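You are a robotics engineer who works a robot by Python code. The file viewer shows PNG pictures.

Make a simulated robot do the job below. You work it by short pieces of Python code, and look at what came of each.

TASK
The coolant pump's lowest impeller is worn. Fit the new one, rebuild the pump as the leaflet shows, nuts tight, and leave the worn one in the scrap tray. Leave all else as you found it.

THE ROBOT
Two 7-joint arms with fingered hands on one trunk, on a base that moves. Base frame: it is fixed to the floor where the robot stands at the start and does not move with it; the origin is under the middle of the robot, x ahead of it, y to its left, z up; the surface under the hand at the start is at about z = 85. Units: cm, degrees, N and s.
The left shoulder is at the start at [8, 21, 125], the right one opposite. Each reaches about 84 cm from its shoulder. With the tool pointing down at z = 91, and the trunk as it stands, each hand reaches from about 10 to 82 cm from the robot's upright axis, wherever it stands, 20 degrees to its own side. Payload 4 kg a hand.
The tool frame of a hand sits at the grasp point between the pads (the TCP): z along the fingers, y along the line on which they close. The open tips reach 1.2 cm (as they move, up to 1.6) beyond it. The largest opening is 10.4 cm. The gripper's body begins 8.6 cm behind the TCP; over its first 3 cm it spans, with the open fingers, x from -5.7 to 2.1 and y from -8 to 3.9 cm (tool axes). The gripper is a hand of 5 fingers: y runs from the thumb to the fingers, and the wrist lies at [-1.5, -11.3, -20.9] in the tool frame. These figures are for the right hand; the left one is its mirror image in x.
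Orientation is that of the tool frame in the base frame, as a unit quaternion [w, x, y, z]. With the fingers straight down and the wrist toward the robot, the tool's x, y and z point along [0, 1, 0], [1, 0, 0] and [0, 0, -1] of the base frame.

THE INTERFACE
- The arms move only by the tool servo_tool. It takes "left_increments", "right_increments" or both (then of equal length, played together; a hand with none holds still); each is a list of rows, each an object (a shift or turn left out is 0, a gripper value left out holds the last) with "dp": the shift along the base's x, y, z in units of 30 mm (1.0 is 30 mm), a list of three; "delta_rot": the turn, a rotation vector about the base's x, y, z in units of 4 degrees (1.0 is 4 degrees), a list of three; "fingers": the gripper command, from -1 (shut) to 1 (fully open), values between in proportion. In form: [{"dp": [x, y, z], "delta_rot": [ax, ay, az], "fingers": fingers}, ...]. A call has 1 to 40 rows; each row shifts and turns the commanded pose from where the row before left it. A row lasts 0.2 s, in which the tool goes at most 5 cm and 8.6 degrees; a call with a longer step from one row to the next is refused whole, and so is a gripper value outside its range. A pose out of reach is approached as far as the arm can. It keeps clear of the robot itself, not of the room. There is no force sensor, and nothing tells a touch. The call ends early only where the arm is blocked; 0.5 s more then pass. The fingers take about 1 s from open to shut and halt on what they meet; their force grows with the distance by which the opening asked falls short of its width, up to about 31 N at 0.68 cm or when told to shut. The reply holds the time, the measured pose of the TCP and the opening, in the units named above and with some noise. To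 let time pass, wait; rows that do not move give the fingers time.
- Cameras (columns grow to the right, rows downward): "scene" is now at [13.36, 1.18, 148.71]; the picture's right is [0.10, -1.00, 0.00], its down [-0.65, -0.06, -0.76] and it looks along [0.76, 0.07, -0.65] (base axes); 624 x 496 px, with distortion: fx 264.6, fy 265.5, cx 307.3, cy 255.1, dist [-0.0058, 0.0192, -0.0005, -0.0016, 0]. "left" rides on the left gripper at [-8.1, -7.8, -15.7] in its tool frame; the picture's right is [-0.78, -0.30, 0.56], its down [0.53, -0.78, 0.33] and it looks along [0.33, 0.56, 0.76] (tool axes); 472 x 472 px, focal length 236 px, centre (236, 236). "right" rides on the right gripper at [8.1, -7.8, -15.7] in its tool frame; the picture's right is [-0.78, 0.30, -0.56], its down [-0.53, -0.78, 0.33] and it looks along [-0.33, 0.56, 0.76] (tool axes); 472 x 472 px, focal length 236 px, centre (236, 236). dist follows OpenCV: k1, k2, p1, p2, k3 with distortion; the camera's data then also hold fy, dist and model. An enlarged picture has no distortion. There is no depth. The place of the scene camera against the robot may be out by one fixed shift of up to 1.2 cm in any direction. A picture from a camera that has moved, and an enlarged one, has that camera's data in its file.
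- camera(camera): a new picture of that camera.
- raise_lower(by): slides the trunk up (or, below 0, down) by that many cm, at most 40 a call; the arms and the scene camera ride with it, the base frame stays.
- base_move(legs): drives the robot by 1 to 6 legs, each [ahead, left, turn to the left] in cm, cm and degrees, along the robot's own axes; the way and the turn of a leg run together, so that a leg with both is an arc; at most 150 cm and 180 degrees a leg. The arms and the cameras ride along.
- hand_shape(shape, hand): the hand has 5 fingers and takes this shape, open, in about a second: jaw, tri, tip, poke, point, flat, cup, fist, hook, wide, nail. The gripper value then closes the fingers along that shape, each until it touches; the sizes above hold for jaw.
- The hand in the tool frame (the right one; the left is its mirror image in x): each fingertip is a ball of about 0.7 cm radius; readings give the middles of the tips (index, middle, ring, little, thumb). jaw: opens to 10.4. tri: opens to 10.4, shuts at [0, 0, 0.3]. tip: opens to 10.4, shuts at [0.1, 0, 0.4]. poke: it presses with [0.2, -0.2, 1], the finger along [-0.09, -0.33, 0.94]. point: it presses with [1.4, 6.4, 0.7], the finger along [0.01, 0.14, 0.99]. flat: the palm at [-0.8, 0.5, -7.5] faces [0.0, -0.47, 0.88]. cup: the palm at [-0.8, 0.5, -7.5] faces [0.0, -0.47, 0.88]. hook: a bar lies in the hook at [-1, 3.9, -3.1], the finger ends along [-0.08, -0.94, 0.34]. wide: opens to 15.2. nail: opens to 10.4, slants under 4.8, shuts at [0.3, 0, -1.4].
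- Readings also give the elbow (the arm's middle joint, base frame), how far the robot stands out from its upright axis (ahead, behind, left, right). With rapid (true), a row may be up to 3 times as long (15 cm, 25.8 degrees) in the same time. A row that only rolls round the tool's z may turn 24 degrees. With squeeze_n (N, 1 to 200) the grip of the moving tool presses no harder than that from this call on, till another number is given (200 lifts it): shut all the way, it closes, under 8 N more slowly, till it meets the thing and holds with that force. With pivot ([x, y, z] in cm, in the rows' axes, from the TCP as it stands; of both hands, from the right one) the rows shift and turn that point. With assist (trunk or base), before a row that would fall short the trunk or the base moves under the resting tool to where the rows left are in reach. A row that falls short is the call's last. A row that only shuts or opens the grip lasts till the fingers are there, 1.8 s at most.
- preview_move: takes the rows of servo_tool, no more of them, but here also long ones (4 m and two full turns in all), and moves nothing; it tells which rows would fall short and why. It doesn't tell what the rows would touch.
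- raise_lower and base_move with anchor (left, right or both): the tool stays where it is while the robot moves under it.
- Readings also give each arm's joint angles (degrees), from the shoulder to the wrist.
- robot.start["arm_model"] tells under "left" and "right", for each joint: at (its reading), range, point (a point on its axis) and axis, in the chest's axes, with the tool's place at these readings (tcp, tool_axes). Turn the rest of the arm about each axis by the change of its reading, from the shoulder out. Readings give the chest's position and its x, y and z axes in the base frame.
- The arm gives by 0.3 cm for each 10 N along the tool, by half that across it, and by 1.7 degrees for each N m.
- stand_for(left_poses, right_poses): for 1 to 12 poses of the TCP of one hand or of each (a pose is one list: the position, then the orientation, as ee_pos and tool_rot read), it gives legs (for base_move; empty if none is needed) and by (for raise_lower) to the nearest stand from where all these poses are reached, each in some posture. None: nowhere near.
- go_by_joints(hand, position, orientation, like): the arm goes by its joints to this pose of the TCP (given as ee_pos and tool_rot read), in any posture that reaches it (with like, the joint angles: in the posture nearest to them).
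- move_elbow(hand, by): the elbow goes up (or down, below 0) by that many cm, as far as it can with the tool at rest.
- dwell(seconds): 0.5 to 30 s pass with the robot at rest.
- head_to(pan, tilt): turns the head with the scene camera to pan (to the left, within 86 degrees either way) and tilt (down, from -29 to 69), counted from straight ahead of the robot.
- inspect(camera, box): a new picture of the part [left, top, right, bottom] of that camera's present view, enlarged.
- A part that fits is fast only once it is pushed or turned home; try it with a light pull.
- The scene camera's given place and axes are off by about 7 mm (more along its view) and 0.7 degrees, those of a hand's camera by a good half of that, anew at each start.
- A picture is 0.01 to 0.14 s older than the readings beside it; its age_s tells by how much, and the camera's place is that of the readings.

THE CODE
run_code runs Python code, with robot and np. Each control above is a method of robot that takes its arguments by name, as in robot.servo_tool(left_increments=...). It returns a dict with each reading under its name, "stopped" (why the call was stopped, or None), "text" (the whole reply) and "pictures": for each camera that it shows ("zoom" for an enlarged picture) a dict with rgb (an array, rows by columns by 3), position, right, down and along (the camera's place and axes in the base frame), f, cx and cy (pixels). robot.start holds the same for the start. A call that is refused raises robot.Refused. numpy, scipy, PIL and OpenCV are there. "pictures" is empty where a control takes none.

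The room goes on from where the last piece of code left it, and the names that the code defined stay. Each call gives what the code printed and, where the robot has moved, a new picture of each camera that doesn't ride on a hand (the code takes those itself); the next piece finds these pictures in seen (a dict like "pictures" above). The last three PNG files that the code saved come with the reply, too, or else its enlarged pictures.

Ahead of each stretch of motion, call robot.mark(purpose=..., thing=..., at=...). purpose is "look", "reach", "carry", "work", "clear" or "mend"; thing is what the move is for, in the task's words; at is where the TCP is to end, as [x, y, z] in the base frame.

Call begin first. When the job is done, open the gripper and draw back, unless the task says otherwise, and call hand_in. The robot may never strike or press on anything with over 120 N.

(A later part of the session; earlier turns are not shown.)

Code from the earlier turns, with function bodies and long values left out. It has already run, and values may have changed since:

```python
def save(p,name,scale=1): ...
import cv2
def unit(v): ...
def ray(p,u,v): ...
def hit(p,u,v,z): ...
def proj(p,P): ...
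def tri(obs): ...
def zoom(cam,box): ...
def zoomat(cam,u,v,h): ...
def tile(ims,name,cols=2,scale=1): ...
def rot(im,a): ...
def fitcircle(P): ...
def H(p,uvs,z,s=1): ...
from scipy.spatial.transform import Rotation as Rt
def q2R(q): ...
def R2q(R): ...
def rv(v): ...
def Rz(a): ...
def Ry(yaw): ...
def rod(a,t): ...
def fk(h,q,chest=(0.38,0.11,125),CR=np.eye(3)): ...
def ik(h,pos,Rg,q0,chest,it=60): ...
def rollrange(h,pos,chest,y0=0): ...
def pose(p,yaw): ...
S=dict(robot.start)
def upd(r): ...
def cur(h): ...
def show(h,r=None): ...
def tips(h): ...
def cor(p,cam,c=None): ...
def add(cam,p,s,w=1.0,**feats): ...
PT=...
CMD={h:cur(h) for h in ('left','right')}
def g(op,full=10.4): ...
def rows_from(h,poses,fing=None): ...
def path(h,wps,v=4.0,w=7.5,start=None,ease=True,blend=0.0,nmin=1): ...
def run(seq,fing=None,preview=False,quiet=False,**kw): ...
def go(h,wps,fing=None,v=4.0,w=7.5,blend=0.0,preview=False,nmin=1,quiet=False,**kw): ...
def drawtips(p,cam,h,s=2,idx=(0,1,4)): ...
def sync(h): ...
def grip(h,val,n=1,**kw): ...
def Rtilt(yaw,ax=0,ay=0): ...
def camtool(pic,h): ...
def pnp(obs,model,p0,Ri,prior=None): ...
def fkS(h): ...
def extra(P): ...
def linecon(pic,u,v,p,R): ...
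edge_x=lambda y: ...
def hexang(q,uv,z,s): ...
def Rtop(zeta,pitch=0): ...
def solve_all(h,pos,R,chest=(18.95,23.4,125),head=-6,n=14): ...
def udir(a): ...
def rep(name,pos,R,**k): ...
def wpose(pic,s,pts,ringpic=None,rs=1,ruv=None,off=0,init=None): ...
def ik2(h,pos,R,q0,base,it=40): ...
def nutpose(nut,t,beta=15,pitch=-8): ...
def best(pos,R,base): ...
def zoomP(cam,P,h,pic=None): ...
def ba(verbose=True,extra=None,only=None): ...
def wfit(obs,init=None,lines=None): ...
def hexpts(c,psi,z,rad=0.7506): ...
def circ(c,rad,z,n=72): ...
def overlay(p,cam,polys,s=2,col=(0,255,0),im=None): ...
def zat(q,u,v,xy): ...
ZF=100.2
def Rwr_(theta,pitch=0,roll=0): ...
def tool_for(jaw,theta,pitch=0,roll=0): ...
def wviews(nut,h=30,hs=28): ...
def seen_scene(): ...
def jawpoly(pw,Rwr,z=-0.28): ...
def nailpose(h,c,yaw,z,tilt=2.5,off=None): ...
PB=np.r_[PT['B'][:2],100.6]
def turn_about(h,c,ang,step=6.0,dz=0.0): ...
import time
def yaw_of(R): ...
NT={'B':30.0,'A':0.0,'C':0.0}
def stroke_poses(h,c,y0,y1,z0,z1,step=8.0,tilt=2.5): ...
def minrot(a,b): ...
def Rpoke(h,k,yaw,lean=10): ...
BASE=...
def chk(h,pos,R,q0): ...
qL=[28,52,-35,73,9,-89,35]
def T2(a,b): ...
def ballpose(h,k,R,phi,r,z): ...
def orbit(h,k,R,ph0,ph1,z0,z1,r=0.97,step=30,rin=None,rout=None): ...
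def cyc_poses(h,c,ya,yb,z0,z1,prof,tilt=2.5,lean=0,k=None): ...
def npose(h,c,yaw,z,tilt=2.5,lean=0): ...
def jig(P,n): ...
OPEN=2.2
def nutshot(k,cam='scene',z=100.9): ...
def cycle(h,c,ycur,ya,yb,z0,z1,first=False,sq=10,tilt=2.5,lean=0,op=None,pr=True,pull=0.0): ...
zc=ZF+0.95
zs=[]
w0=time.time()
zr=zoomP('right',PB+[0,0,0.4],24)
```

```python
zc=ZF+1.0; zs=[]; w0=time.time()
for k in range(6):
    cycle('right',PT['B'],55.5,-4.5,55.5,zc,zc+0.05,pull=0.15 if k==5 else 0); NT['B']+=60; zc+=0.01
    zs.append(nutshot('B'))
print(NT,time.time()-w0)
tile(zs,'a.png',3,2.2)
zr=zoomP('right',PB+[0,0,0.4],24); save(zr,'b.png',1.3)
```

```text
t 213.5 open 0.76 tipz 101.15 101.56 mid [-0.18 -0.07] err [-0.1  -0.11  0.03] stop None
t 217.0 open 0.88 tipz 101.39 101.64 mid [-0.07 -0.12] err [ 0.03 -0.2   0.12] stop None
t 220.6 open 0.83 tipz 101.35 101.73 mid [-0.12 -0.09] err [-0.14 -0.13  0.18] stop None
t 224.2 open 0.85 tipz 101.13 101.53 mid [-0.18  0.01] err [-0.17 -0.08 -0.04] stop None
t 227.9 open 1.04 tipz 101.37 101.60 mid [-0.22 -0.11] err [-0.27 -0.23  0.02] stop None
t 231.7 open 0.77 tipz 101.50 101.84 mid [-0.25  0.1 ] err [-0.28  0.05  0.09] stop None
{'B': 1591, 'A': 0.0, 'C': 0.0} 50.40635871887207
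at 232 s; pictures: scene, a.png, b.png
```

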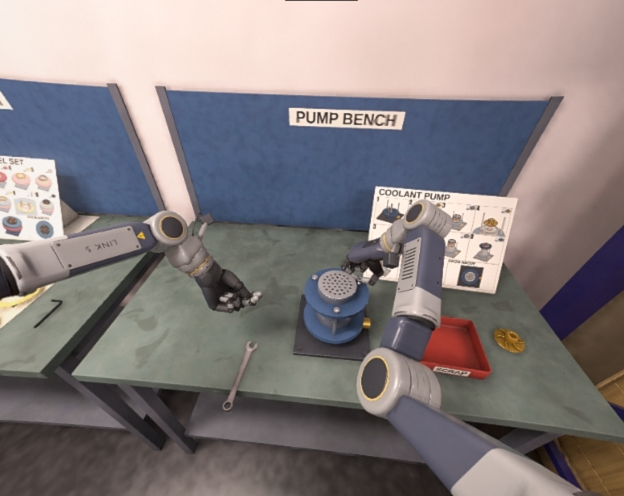

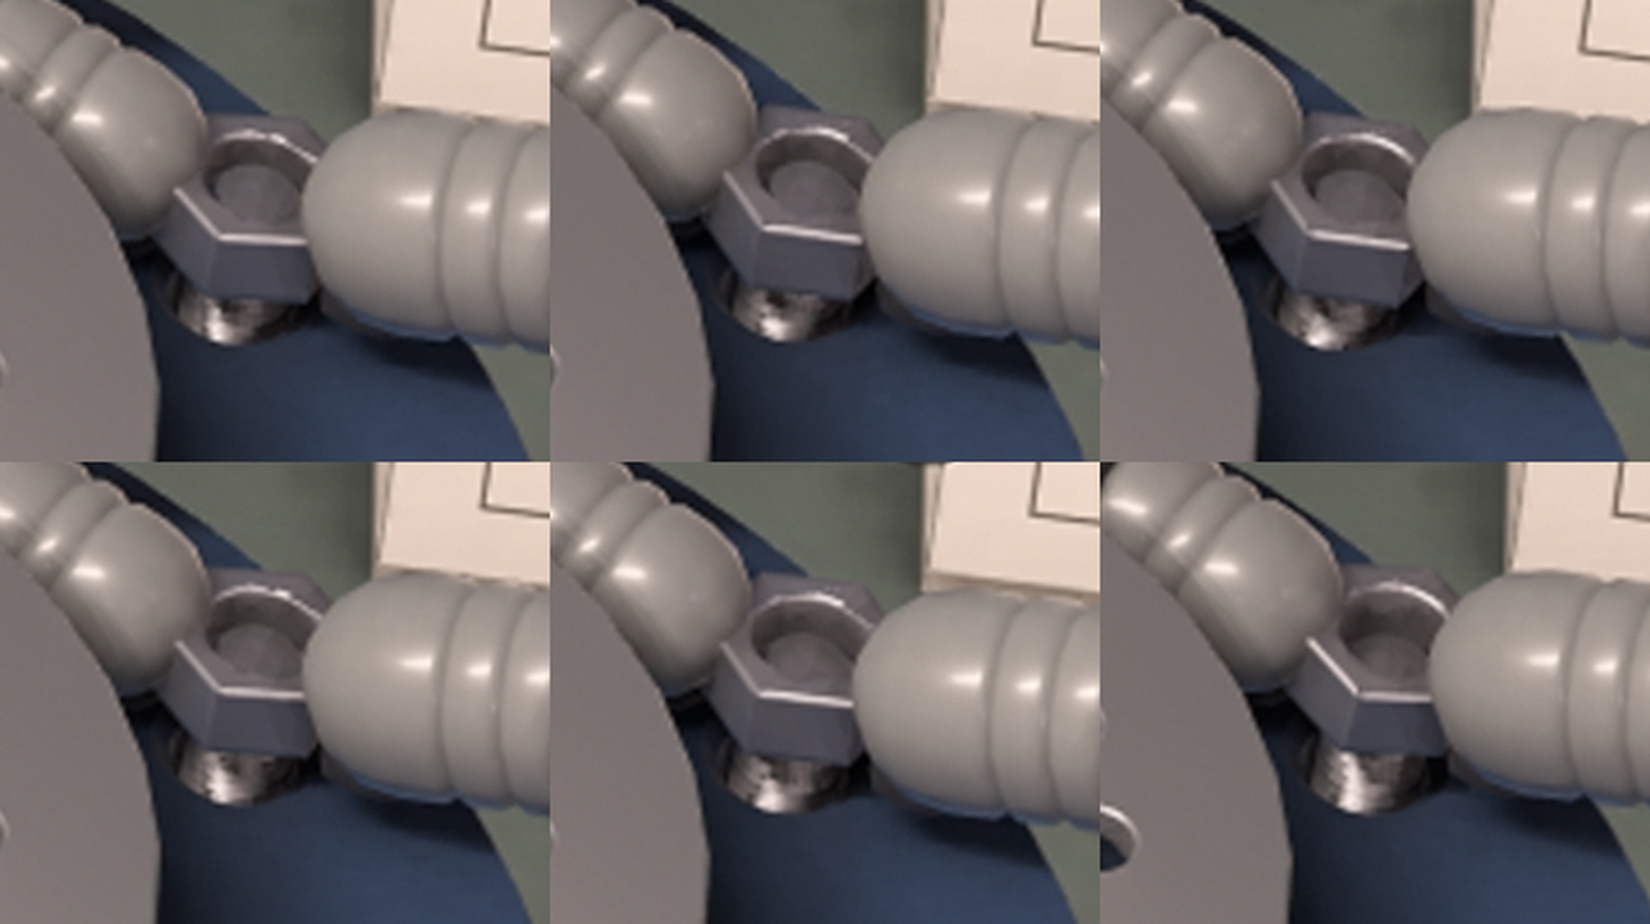

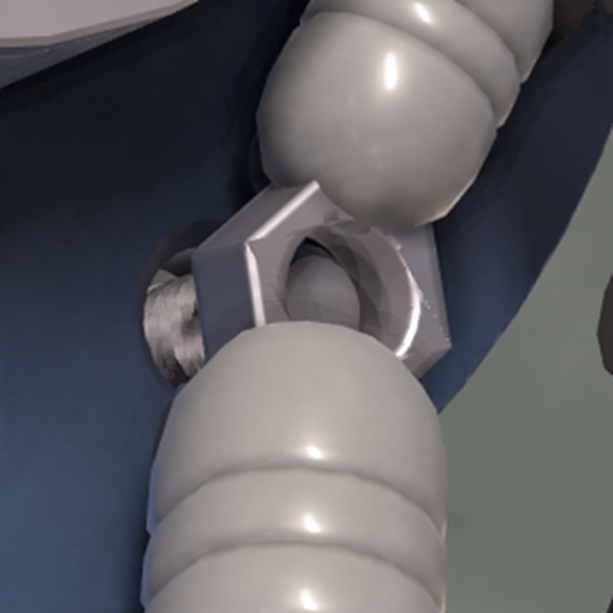

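```python
def gray(a): return cv2.cvtColor(np.ascontiguousarray(a).astype(np.uint8),cv2.COLOR_RGB2GRAY).astype(np.float32)
def match(im,ref,box,m=30):
    l,t,r,b=box; T=gray(ref)[t:b,l:r]; L,Tt=max(l-m,0),max(t-m,0)
    res=cv2.matchTemplate(gray(im)[Tt:b+m,L:r+m],T,cv2.TM_CCOEFF_NORMED); _,mx,_,(x,y)=cv2.minMaxLoc(res)
    return np.array([x+L-l,y+Tt-t]),mx
boxB=None
def fullshot(k):
    return zoomP('scene',np.r_[PT[k][:2],100.9],20)['rgb']
ref=fullshot('B'); im=ref.copy()
# nut front edge and strainer holes
nb=(288,240,338,275); sb=(20,260,200,420)
for b in (nb,sb): cv2.rectangle(im,b[:2],b[2:],(0,255,0),1)
save({'rgb':im},'a.png',1.5)
```

```text
at 232 s; pictures: a.png
```

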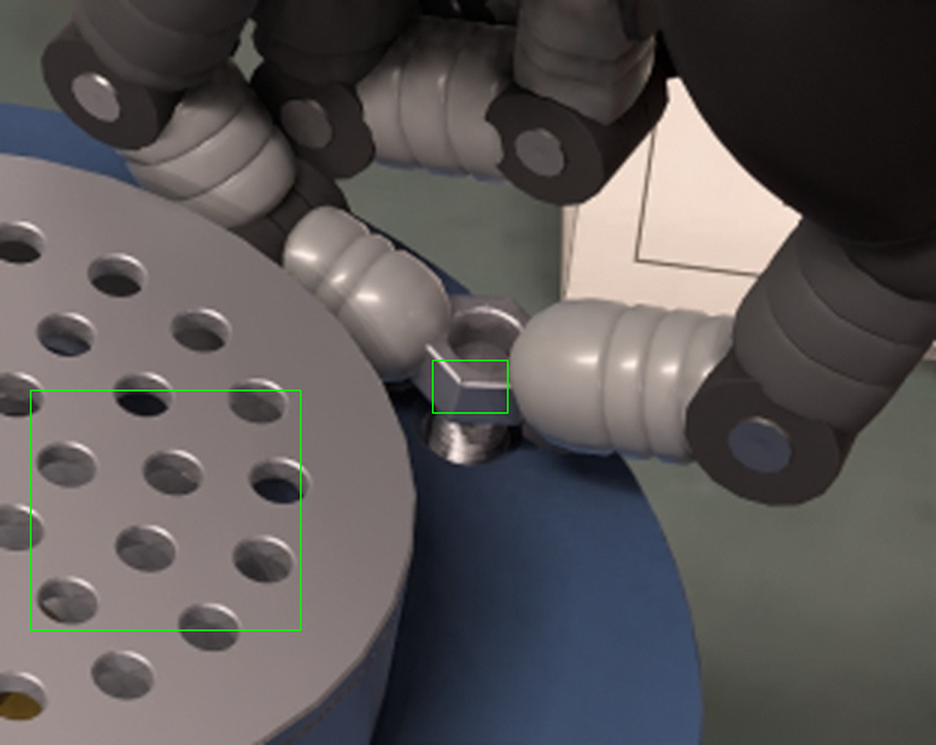

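```python
zc=ZF+0.92; zs=[]; N0=NT['B']
for k in range(6):
    cycle('right',PT['B'],55.5,-4.5,55.5,zc,zc+0.05,pull=0.25); NT['B']+=60
    im=fullshot('B'); zs.append(im[150:360,190:440])
    dn,qn=match(im,ref,nb); ds,qs_=match(im,ref,sb)
    rise=-(dn-ds)[1]/43.6; ex=(NT['B']-N0)/360*0.125
    print('   NT',NT['B'],'rise',round(rise,3),'expected',round(ex,3),'q',round(qn,2),round(qs_,2),dn-ds)
    if abs(rise-ex)>0.09 or qn<0.6: break
tile(zs,'a.png',3,2.2)
zr=zoomP('right',PB+[0,0,0.6],24); save(zr,'b.png',1.3)
```

```text
t 235.5 open 0.98 tipz 101.40 101.64 mid [-0.38  0.04] err [-0.43 -0.1   0.03] stop None
   NT 1651 rise 0.252 expected 0.021 q 0.81 0.99 [ -9 -11]
at 236 s; pictures: scene, a.png, b.png
```

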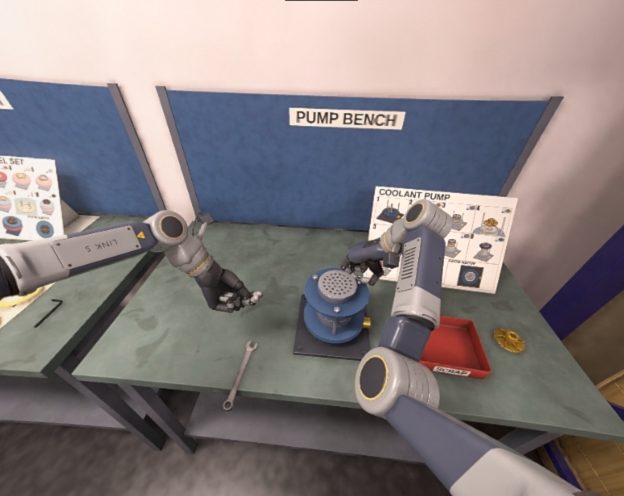

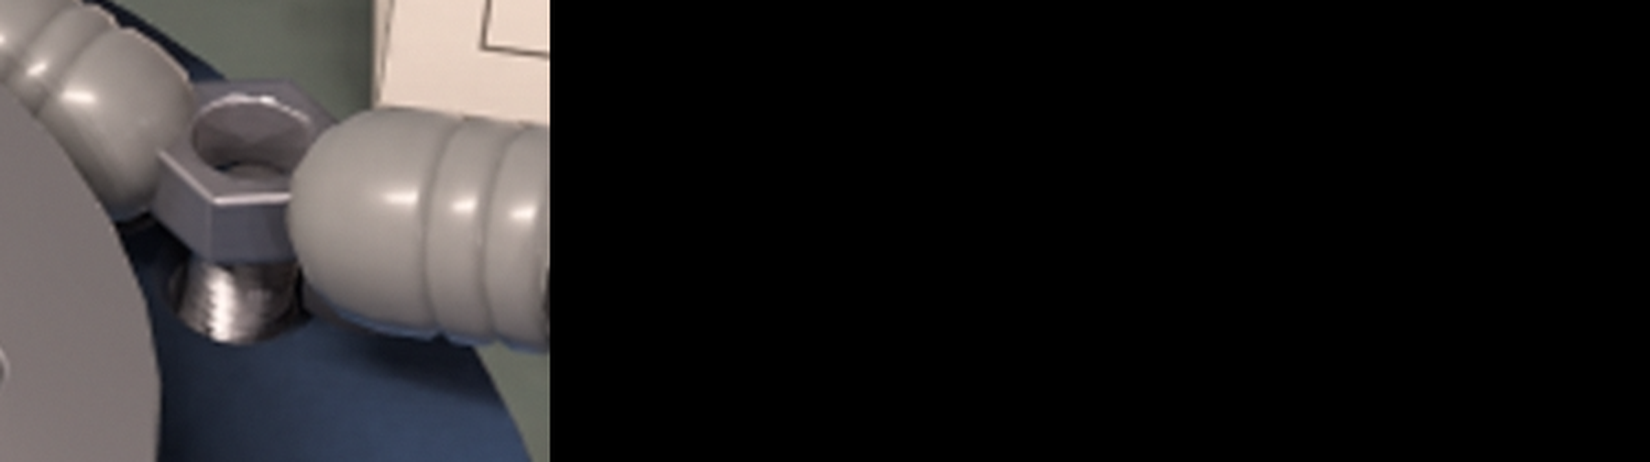

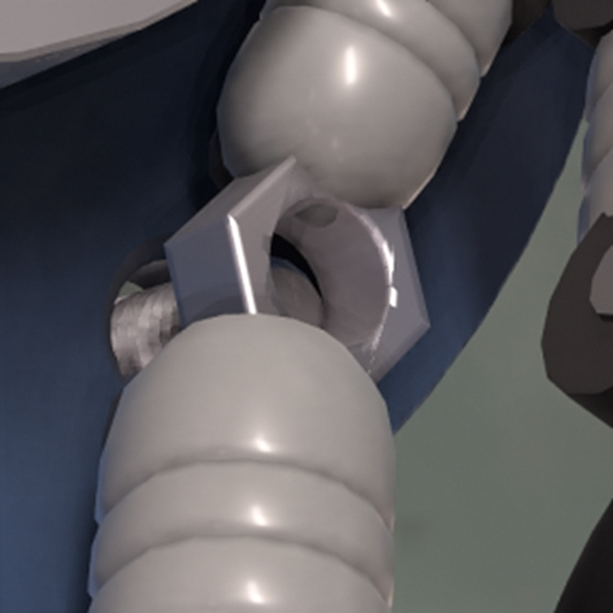

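```python
robot.mark(purpose='carry',thing='nut',at=[69.3,20.6,103])
p0,R0c=CMD['right']
run({'right':[(p0+[0,0,d],R0c) for d in (0.3,0.8,1.6,2.4,3.0)]})
print(S['robot x, y, heading'],S['chest position'],S['right_fingertips'])
zt=zoomP('scene',PB+[0,0,2],20); zr=zoomP('right',tips('right')[[0,4]].mean(0),30)
tile([zt,zr],'a.png',2,1.4)
```

```text
right t 236.9 pos [ 69.03  20.58 103.19] yaw 55.3 tilt 2.8 open 0.99 q [-21.0, 62.5, 36.1, 62.3, -1.3, -102.5, -64.1] elbow [39.71, 21.42, 110.47] 
   meas-cmd [-0.35 -0.13  0.17] [-0.15  0.35 -0.2 ]
[9.45, 34.99, -5.7] [9.45, 35.21, 125.88] [[0.22, 1.18, -1.41], [-0.8, -0.29, -5.92], [-2.48, -0.41, -6.6], [-3.76, -0.58, -7.03], [0.2, -1.12, -1.58]]
at 237 s; pictures: scene, a.png
```

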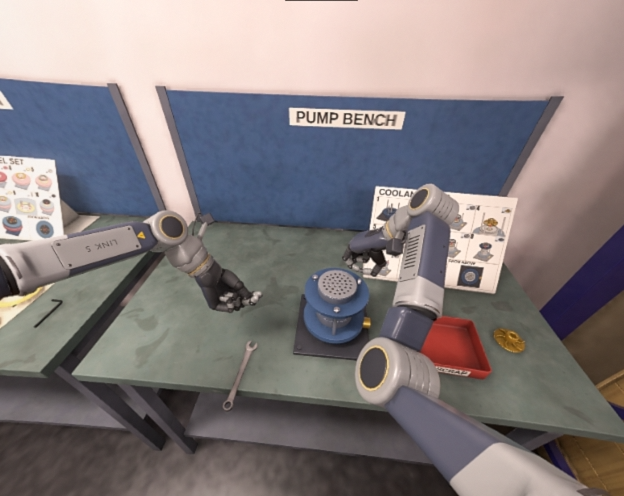

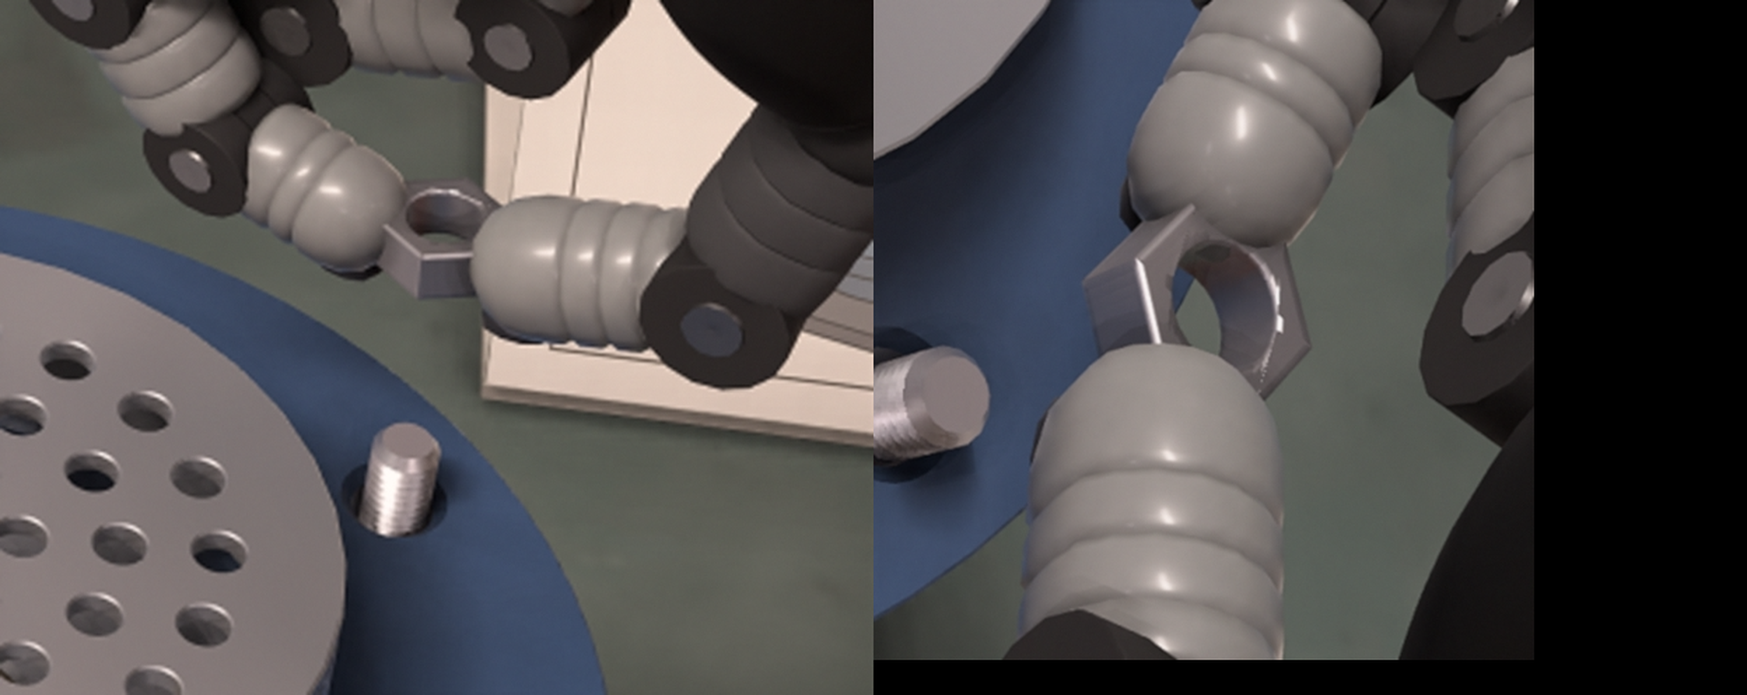

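```python
def avgpose(h,n=6):
    ps=[];Rs=[]
    for i in range(n):
        r=robot.camera(camera=h)
        if h+'_ee_pos' not in r: return cur(h)
        ps.append(r[h+'_ee_pos']); Rs.append(q2R(r[h+'_tool_rot']))
    print('spread',np.std(ps,0).round(3))
    return np.mean(ps,0),Rt.from_matrix(np.array(Rs)).mean().as_matrix()
pa,Ra=avgpose('right'); print(pa-CMD['right'][0])
CMD['right']=(pa,CMD['right'][1])
ZB=85.02
NB_=np.array([76,9.5])
Pd=npose('right',NB_,20,ZB+0.93)
robot.mark(purpose='carry',thing='nut',at=Pd[0].round(1).tolist())
ps=path('right',[(np.array([73,13.5,101.5]),npose('right',NB_,38,0)[1]),(Pd[0]+[0,0,6],Pd[1]),(Pd[0]+[0,0,1.0],Pd[1])],v=3.0,blend=1.0)+[(Pd[0]+[0,0,0.3],Pd[1]),Pd]
run({'right':ps},preview=True)
run({'right':ps})
print(tips('right')[[0,4]])
zr=zoomP('right',tips('right')[[0,4]].mean(0),40); save(zr,'a.png',1.3)
```

```text
[-0.35 -0.13  0.17]
12 rows: every row is in reach
right fingertips at the last pose, as now bent (base frame): [[77.2, 10.0, 85.8], [76.4, 8.5, 90.3], [76.9, 6.9, 91.0], [77.2, 5.7, 91.4], [75.1, 9.2, 86.1]]
right t 239.7 pos [76.24  9.32 84.39] yaw 20.0 tilt 2.4 open 0.99 q [-7.4, 55.8, 40.8, 33.7, -7.5, -58.0, -48.5] elbow [38.37, 15.23, 108.13] 
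   meas-cmd [ 0.12  0.04 -0.16] [ 0.27  0.02 -0.06]
[[77.33  9.94 85.75]
 [75.19  9.14 86.02]]
at 240 s; pictures: scene, a.png
```

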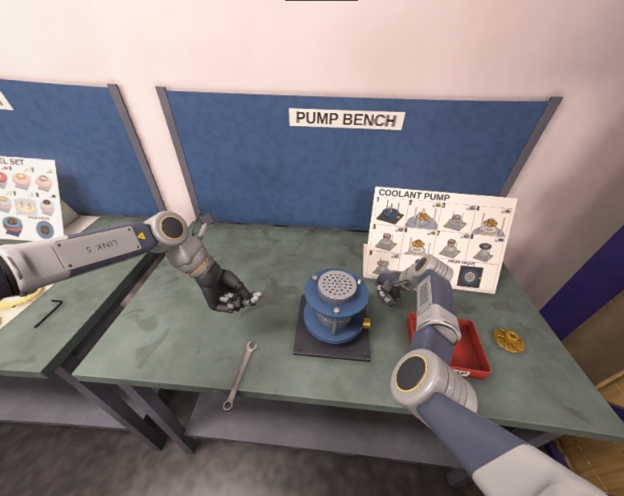

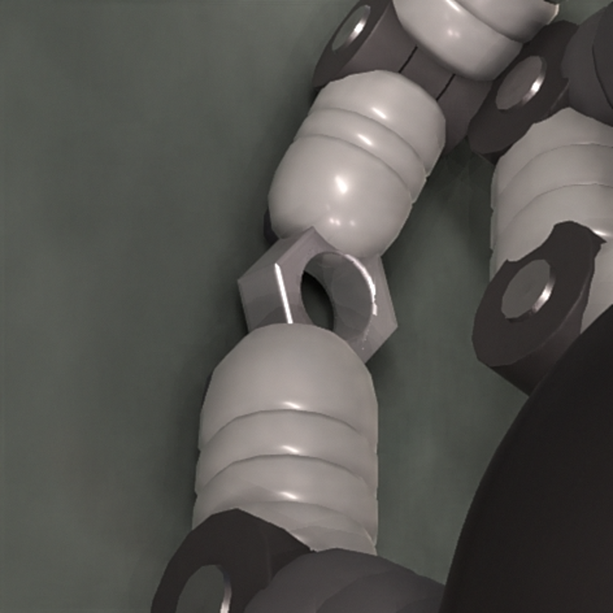

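```python
robot.mark(purpose='clear',thing='nut',at=[74,6,98])
p0,R0c=CMD['right']
ps=[(p0+[0,0,0.02],R0c)]*3+[(p0+[0,0,d],R0c) for d in (0.6,2,4.5)]+[(p0+[-0.6,-1,8],R0c),(p0+[-1.5,-2.5,11],R0c),(p0+[-2,-3.5,13],R0c)]
run({'right':ps},{'right':[g(2.4)]})
zr=zoomP('right',np.r_[NB_,85.4],30); zt=zoomP('scene',np.r_[NB_,85.4],20)
tile([zt,zr],'a.png',2,1.2)
```

```text
right t 242.8 pos [74.21  5.79 97.55] yaw 20.0 tilt 2.4 open 2.42 q [-8.4, 61.2, 40.2, 53.1, -9.6, -81.2, -48.2] elbow [40.27, 16.04, 110.07] 
   meas-cmd [0.09 0.01 0.  ] [ 0.27  0.02 -0.06]
at 243 s; pictures: scene, a.png
```

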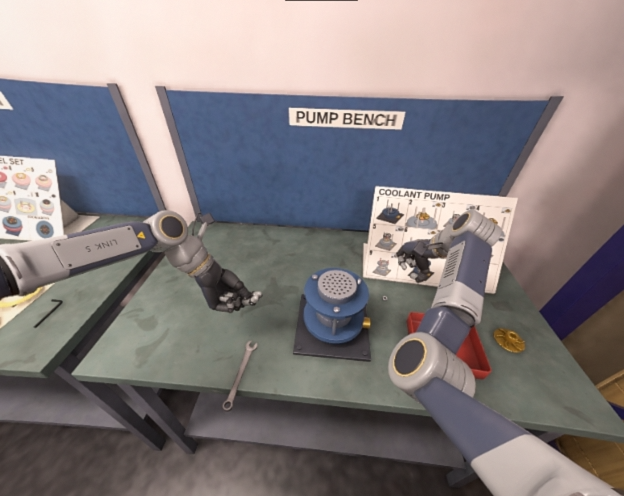

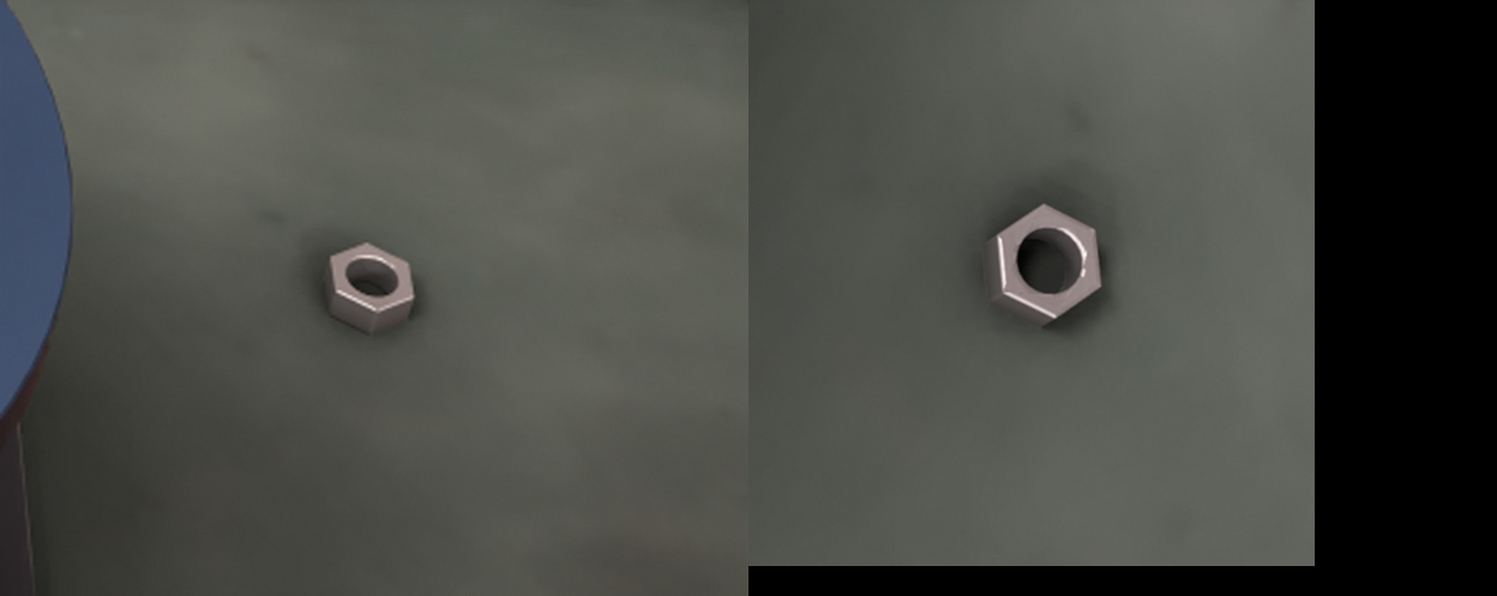

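```python
def fkw(h,q):
    bx,by,head,cz=BASE; chest=np.array([bx+0.5,by+0.35,cz]); p,R,P,A=fk(h,q,(0,0,0))
    return Rz(head)@p+chest,Rz(head)@R,(Rz(head)@np.array(P).T).T+chest
q0=np.array(S['left_joint angles'])
print(fkw('left',q0)[0],cur('left')[0])
Pt=npose('left',PT['C'],-35.5,108.5)
qt,e,m,el=ik2('left',*Pt,qL,BASE); print(qt.round(0),e,m)
for f in np.linspace(0,1,11):
    p,R,P=fkw('left',q0+(qt-q0)*f); print(round(f,1),p.round(1),'z',R[:,2].round(2),'cam',(p+R@[-8.1,-7.8,-15.7]).round(0),'wrist',P[5].round(0),'elb',P[3].round(0))
```

```text
[ 61.3   45.29 102.88] [ 61.56  45.29 102.51]
[ 10.  66. -43.  71.  41. -85.   8.] 0.00022464970388044847 29.579916081971945
0.0 [ 61.3  45.3 102.9] z [-0.17 -0.92 -0.34] cam [ 71.  56. 116.] wrist [ 62.  61. 121.] elb [ 38.  78. 129.]
0.1 [ 67.3  37.3 110.2] z [ 0.09 -1.   -0.03] cam [ 73.  53. 119.] wrist [ 63.  58. 122.] elb [ 40.  77. 127.]
0.2 [ 72.5  32.8 118.5] z [ 0.33 -0.9   0.29] cam [ 74.  52. 121.] wrist [ 63.  54. 123.] elb [ 42.  75. 125.]
0.3 [ 77.   31.8 125.7] z [ 0.56 -0.65  0.51] cam [ 74.  50. 122.] wrist [ 63.  51. 125.] elb [ 43.  73. 124.]
0.4 [ 81.1  33.3 130.2] z [ 0.77 -0.32  0.55] cam [ 74.  48. 121.] wrist [ 63.  49. 126.] elb [ 44.  71. 122.]
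0.5 [ 84.3  35.8 131. ] z [ 0.92 -0.01  0.39] cam [ 72.  46. 120.] wrist [ 63.  47. 127.] elb [ 45.  69. 120.]
0.6 [ 86.1  38.  128.3] z [0.97 0.21 0.07] cam [ 70.  42. 119.] wrist [ 63.  45. 128.] elb [ 46.  67. 119.]
0.7 [ 85.9  38.6 123. ] z [ 0.9   0.3  -0.32] cam [ 67.  38. 119.] wrist [ 63.  43. 128.] elb [ 46.  65. 117.]
0.8 [ 83.1  37.5 116.7] z [ 0.68  0.26 -0.68] cam [ 64.  35. 120.] wrist [ 63.  42. 129.] elb [ 46.  63. 116.]
0.9 [ 77.8  35.1 111. ] z [ 0.35  0.14 -0.92] cam [ 62.  32. 121.] wrist [ 63.  41. 129.] elb [ 46.  61. 114.]
1.0 [ 70.5  32.4 107.1] z [-0.04  0.03 -1.  ] cam [ 60.  30. 123.] wrist [ 63.  40. 128.] elb [ 46.  58. 112.]
at 243 s; pictures: none, as the robot has not moved
```

```python
robot.mark(purpose='reach',thing='nut',at=[70.5,32.4,99.7])
r=upd(robot.hand_shape(shape='nail',hand='left'))
p0,R0c=CMD['left']
go('left',[(p0+[1,1,7.5],R0c)],fing=g(OPEN),v=4,squeeze_n=10)
Pt=npose('left',PT['C'],-35.5,109.5)
try:
    r=upd(robot.go_by_joints(hand='left',position=Pt[0].tolist(),orientation=list(map(float,R2q(Pt[1]))),like=[float(x) for x in qt]))
    print(r['stopped']); show('left',r); CMD['left']=Pt; print(cur('left')[0]-Pt[0], S['left_fingertips'])
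except robot.Refused as e: print('refused',e)
pl=robot.camera(camera='left')['pictures']['left']; save(pl,'a.png',1.5)
```

```text
left t 245.1 pos [ 62.7   46.18 110.  ] yaw 70.6 tilt 70.1 open 3.25 q [52.7, 99.9, -98.6, 76.8, -46.4, 73.3, -80.3] elbow [37.74, 78.07, 131.4] 
   meas-cmd [-0.   -0.15 -0.01] [ 0.36  0.09 -0.38]
None
left t 249.8 pos [ 70.46  32.32 108.06] yaw -35.6 tilt 2.3 open 2.24 q [10.5, 67.4, -44.4, 72.1, 42.7, -86.3, 8.9] elbow [46.26, 59.18, 113.17] 
[-0.02 -0.05 -0.04] [[-0.32, 1.89, -1.41], [0.95, -0.34, -4.72], [2.47, -0.72, -5.57], [3.6, -0.8, -6.12], [-0.26, -1.96, -1.53]]
at 250 s; pictures: scene, a.png
```

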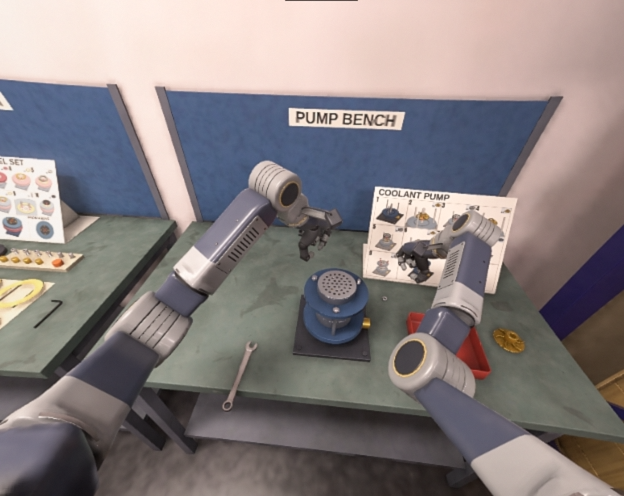

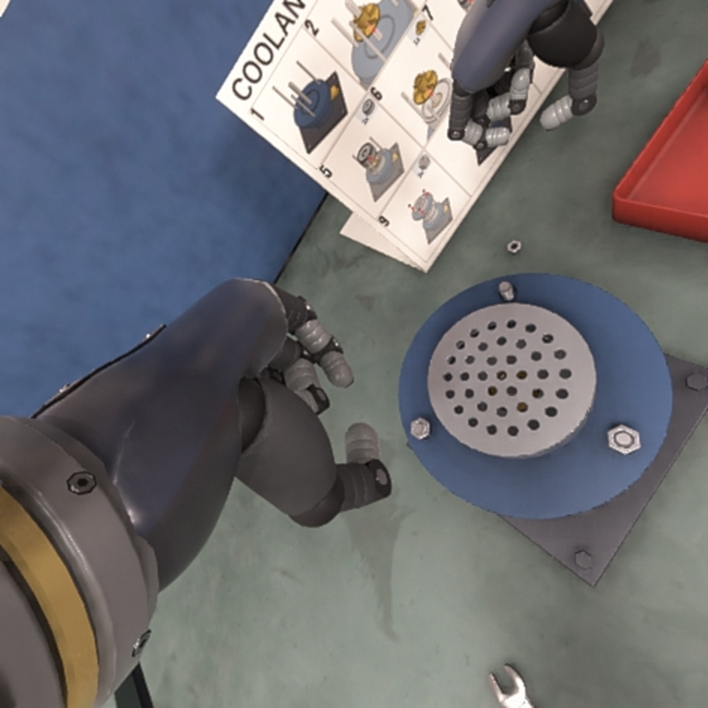

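```python
PCn=np.r_[PT['C'][:2],100.6]
zc=ZF+0.9
P1=npose('left',PT['C'],-35.5,zc)
run({'left':[(P1[0]+[0,0,d],P1[1]) for d in (7.2,4.8,2.6,1.2,0.4,0)]})
print(tips('left')[[0,4]])
zl=zoomP('left',PCn,35); zt=zoomP('scene',PCn,20); zr=zoomP('right',PCn,40)
tile([zl,zt,zr],'a.png',3,1.0)
```

```text
left t 251.3 pos [70.58 32.4  99.74] yaw -35.6 tilt 2.3 open 2.24 q [11.7, 57.3, -47.4, 71.7, 37.5, -77.3, 6.8] elbow [43.35, 59.21, 108.51] 
   meas-cmd [0.1  0.03 0.04] [-0.09 -0.17 -0.09]
[[ 71.98  31.01 101.07]
 [ 68.89  33.29 101.35]]
at 251 s; pictures: scene, a.png
```

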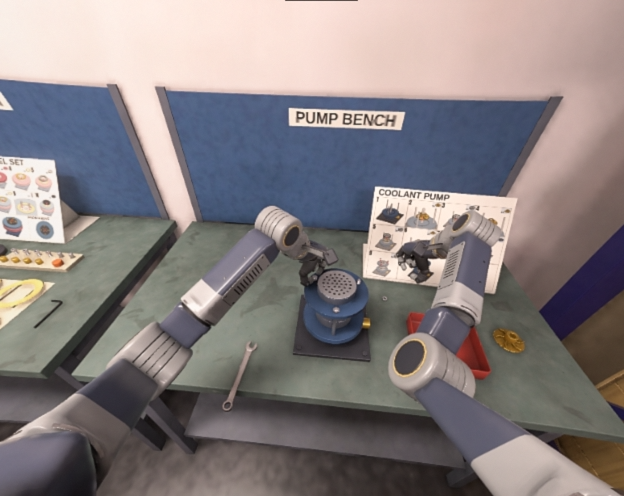

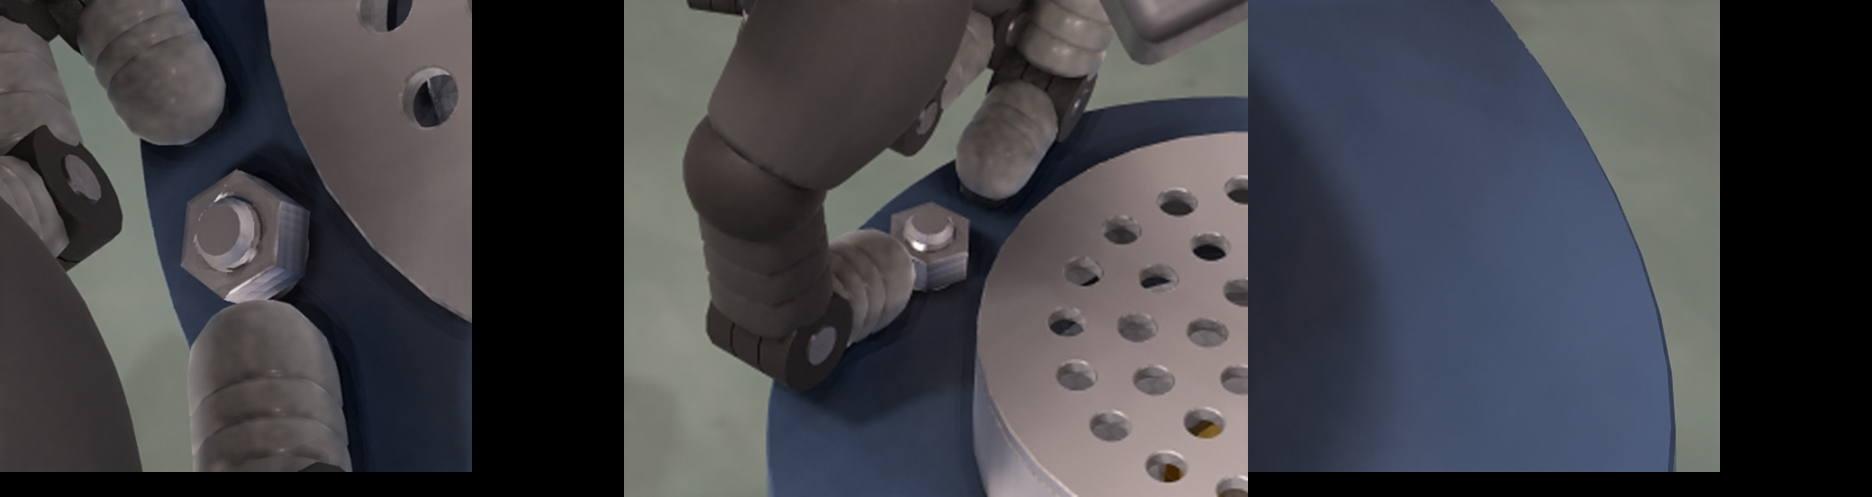

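```python
robot.mark(purpose='work',thing='nut',at=[70.5,32.4,99.7])
zc=ZF+0.87; zs=[]
def handshot(h,k,z=100.9,hh=24): return zoomP(h,np.r_[PT[k][:2],z],hh)['rgb'][60:420,60:420]
cycle('left',PT['C'],-35.5,-35.5,-6,zc,zc,first=True,sq=15); NT['C']=29.5; zs.append(handshot('left','C'))
for k in range(5):
    cycle('left',PT['C'],-6,-66,-6,zc,zc+0.02,sq=13); NT['C']+=60
    zs.append(handshot('left','C'))
tile(zs,'a.png',3,1.4)
save(zoomP('scene',PCn,20),'b.png',1.2)
```

```text
t 253.8 open 0.77 tipz 101.10 101.47 mid [-0.05 -0.2 ] err [ 0.05 -0.03  0.22] stop None
t 257.6 open 0.73 tipz 101.09 101.50 mid [-0.06  0.01] err [-0.    0.07  0.19] stop None
t 261.2 open 0.85 tipz 101.09 101.47 mid [-0.01  0.08] err [-0.02  0.1   0.16] stop None
t 264.9 open 0.81 tipz 100.97 101.22 mid [-0.06  0.23] err [ 0.02  0.26 -0.07] stop None
t 268.4 open 0.73 tipz 100.94 101.34 mid [-0.11  0.11] err [-0.09  0.13 -0.01] stop None
t 272.1 open 0.8 tipz 100.91 101.28 mid [-0.04 -0.  ] err [-0.01  0.08  0.04] stop None
at 272 s; pictures: scene, a.png, b.png
```

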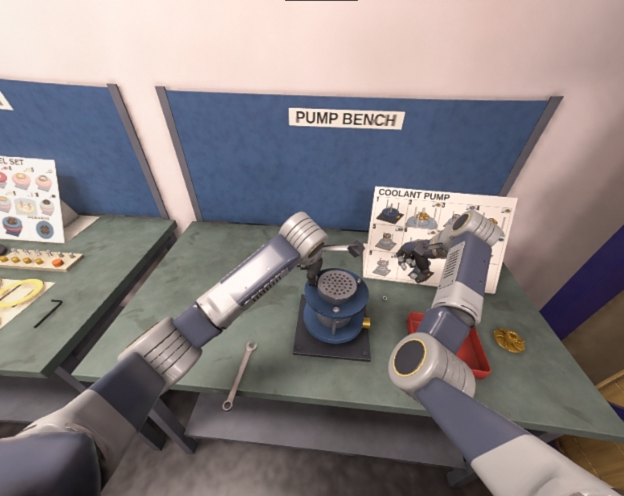

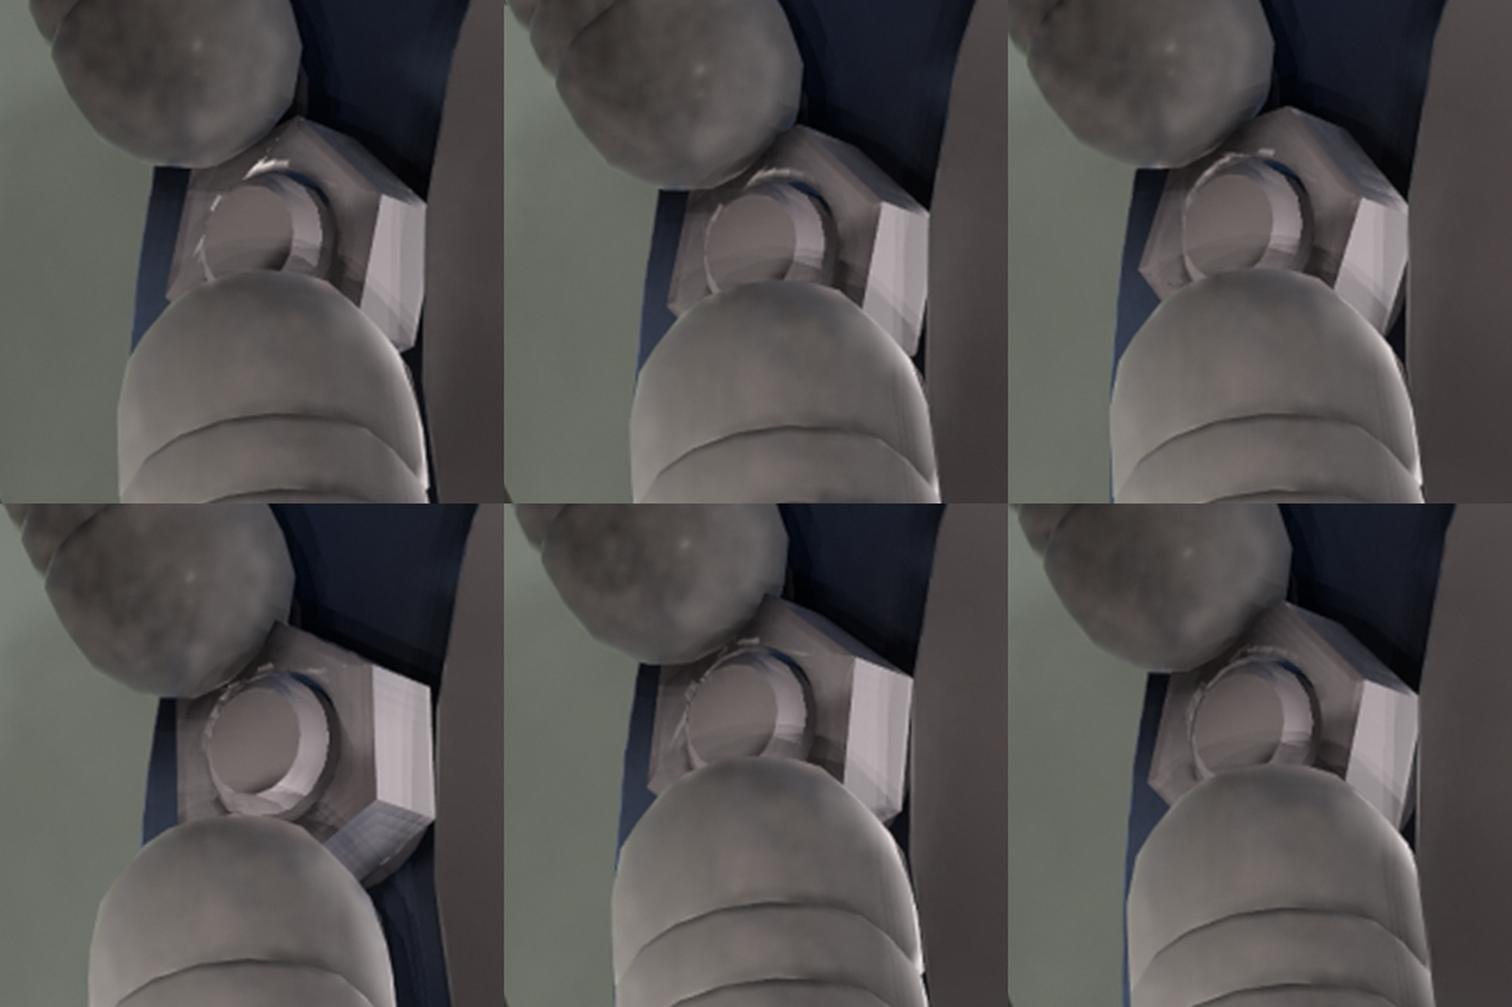

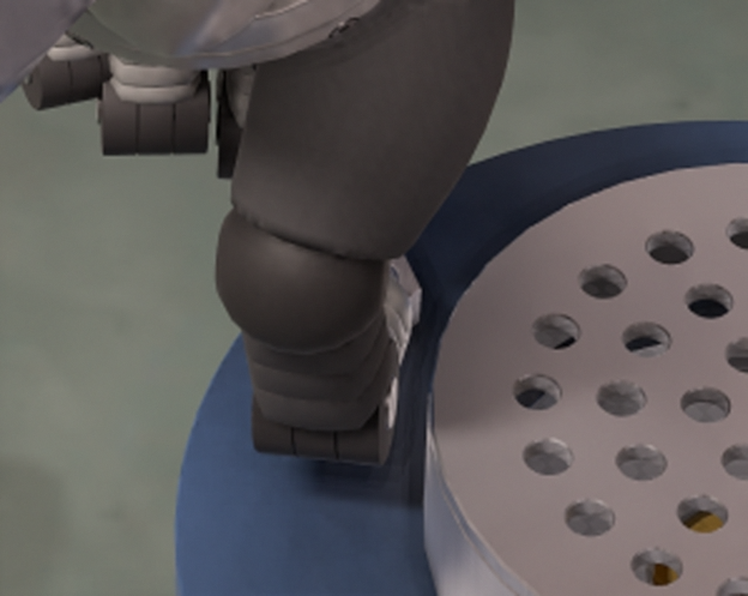

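```python
zt0=zt
ps=cyc_poses('left',PT['C'],-6,-66,zc,zc,[1.5,5,14,17,14,6,2.5])
run({'left':ps},{'left':[g(OPEN)]},rapid=True)
print(tips('left')[[0,4]])
zl=zoomP('left',PCn,35); zt=zoomP('scene',PCn,20)
tile([zl,zt,zt0],'a.png',3,1.0)
tile([zt['rgb'][170:330,230:390],zt0['rgb'][170:330,230:390]],'b.png',2,4)
```

```text
left t 274.1 pos [70.61 32.26 99.68] yaw -66.1 tilt 2.7 open 2.29 q [12.7, 63.6, -48.3, 59.3, 61.6, -76.8, -30.3] elbow [45.02, 60.04, 111.28] 
   meas-cmd [0.06 0.   0.01] [ 0.15  0.21 -0.1 ]
[[ 71.22  30.35 100.87]
 [ 69.73  33.83 101.28]]
at 274 s; pictures: scene, a.png, b.png
```

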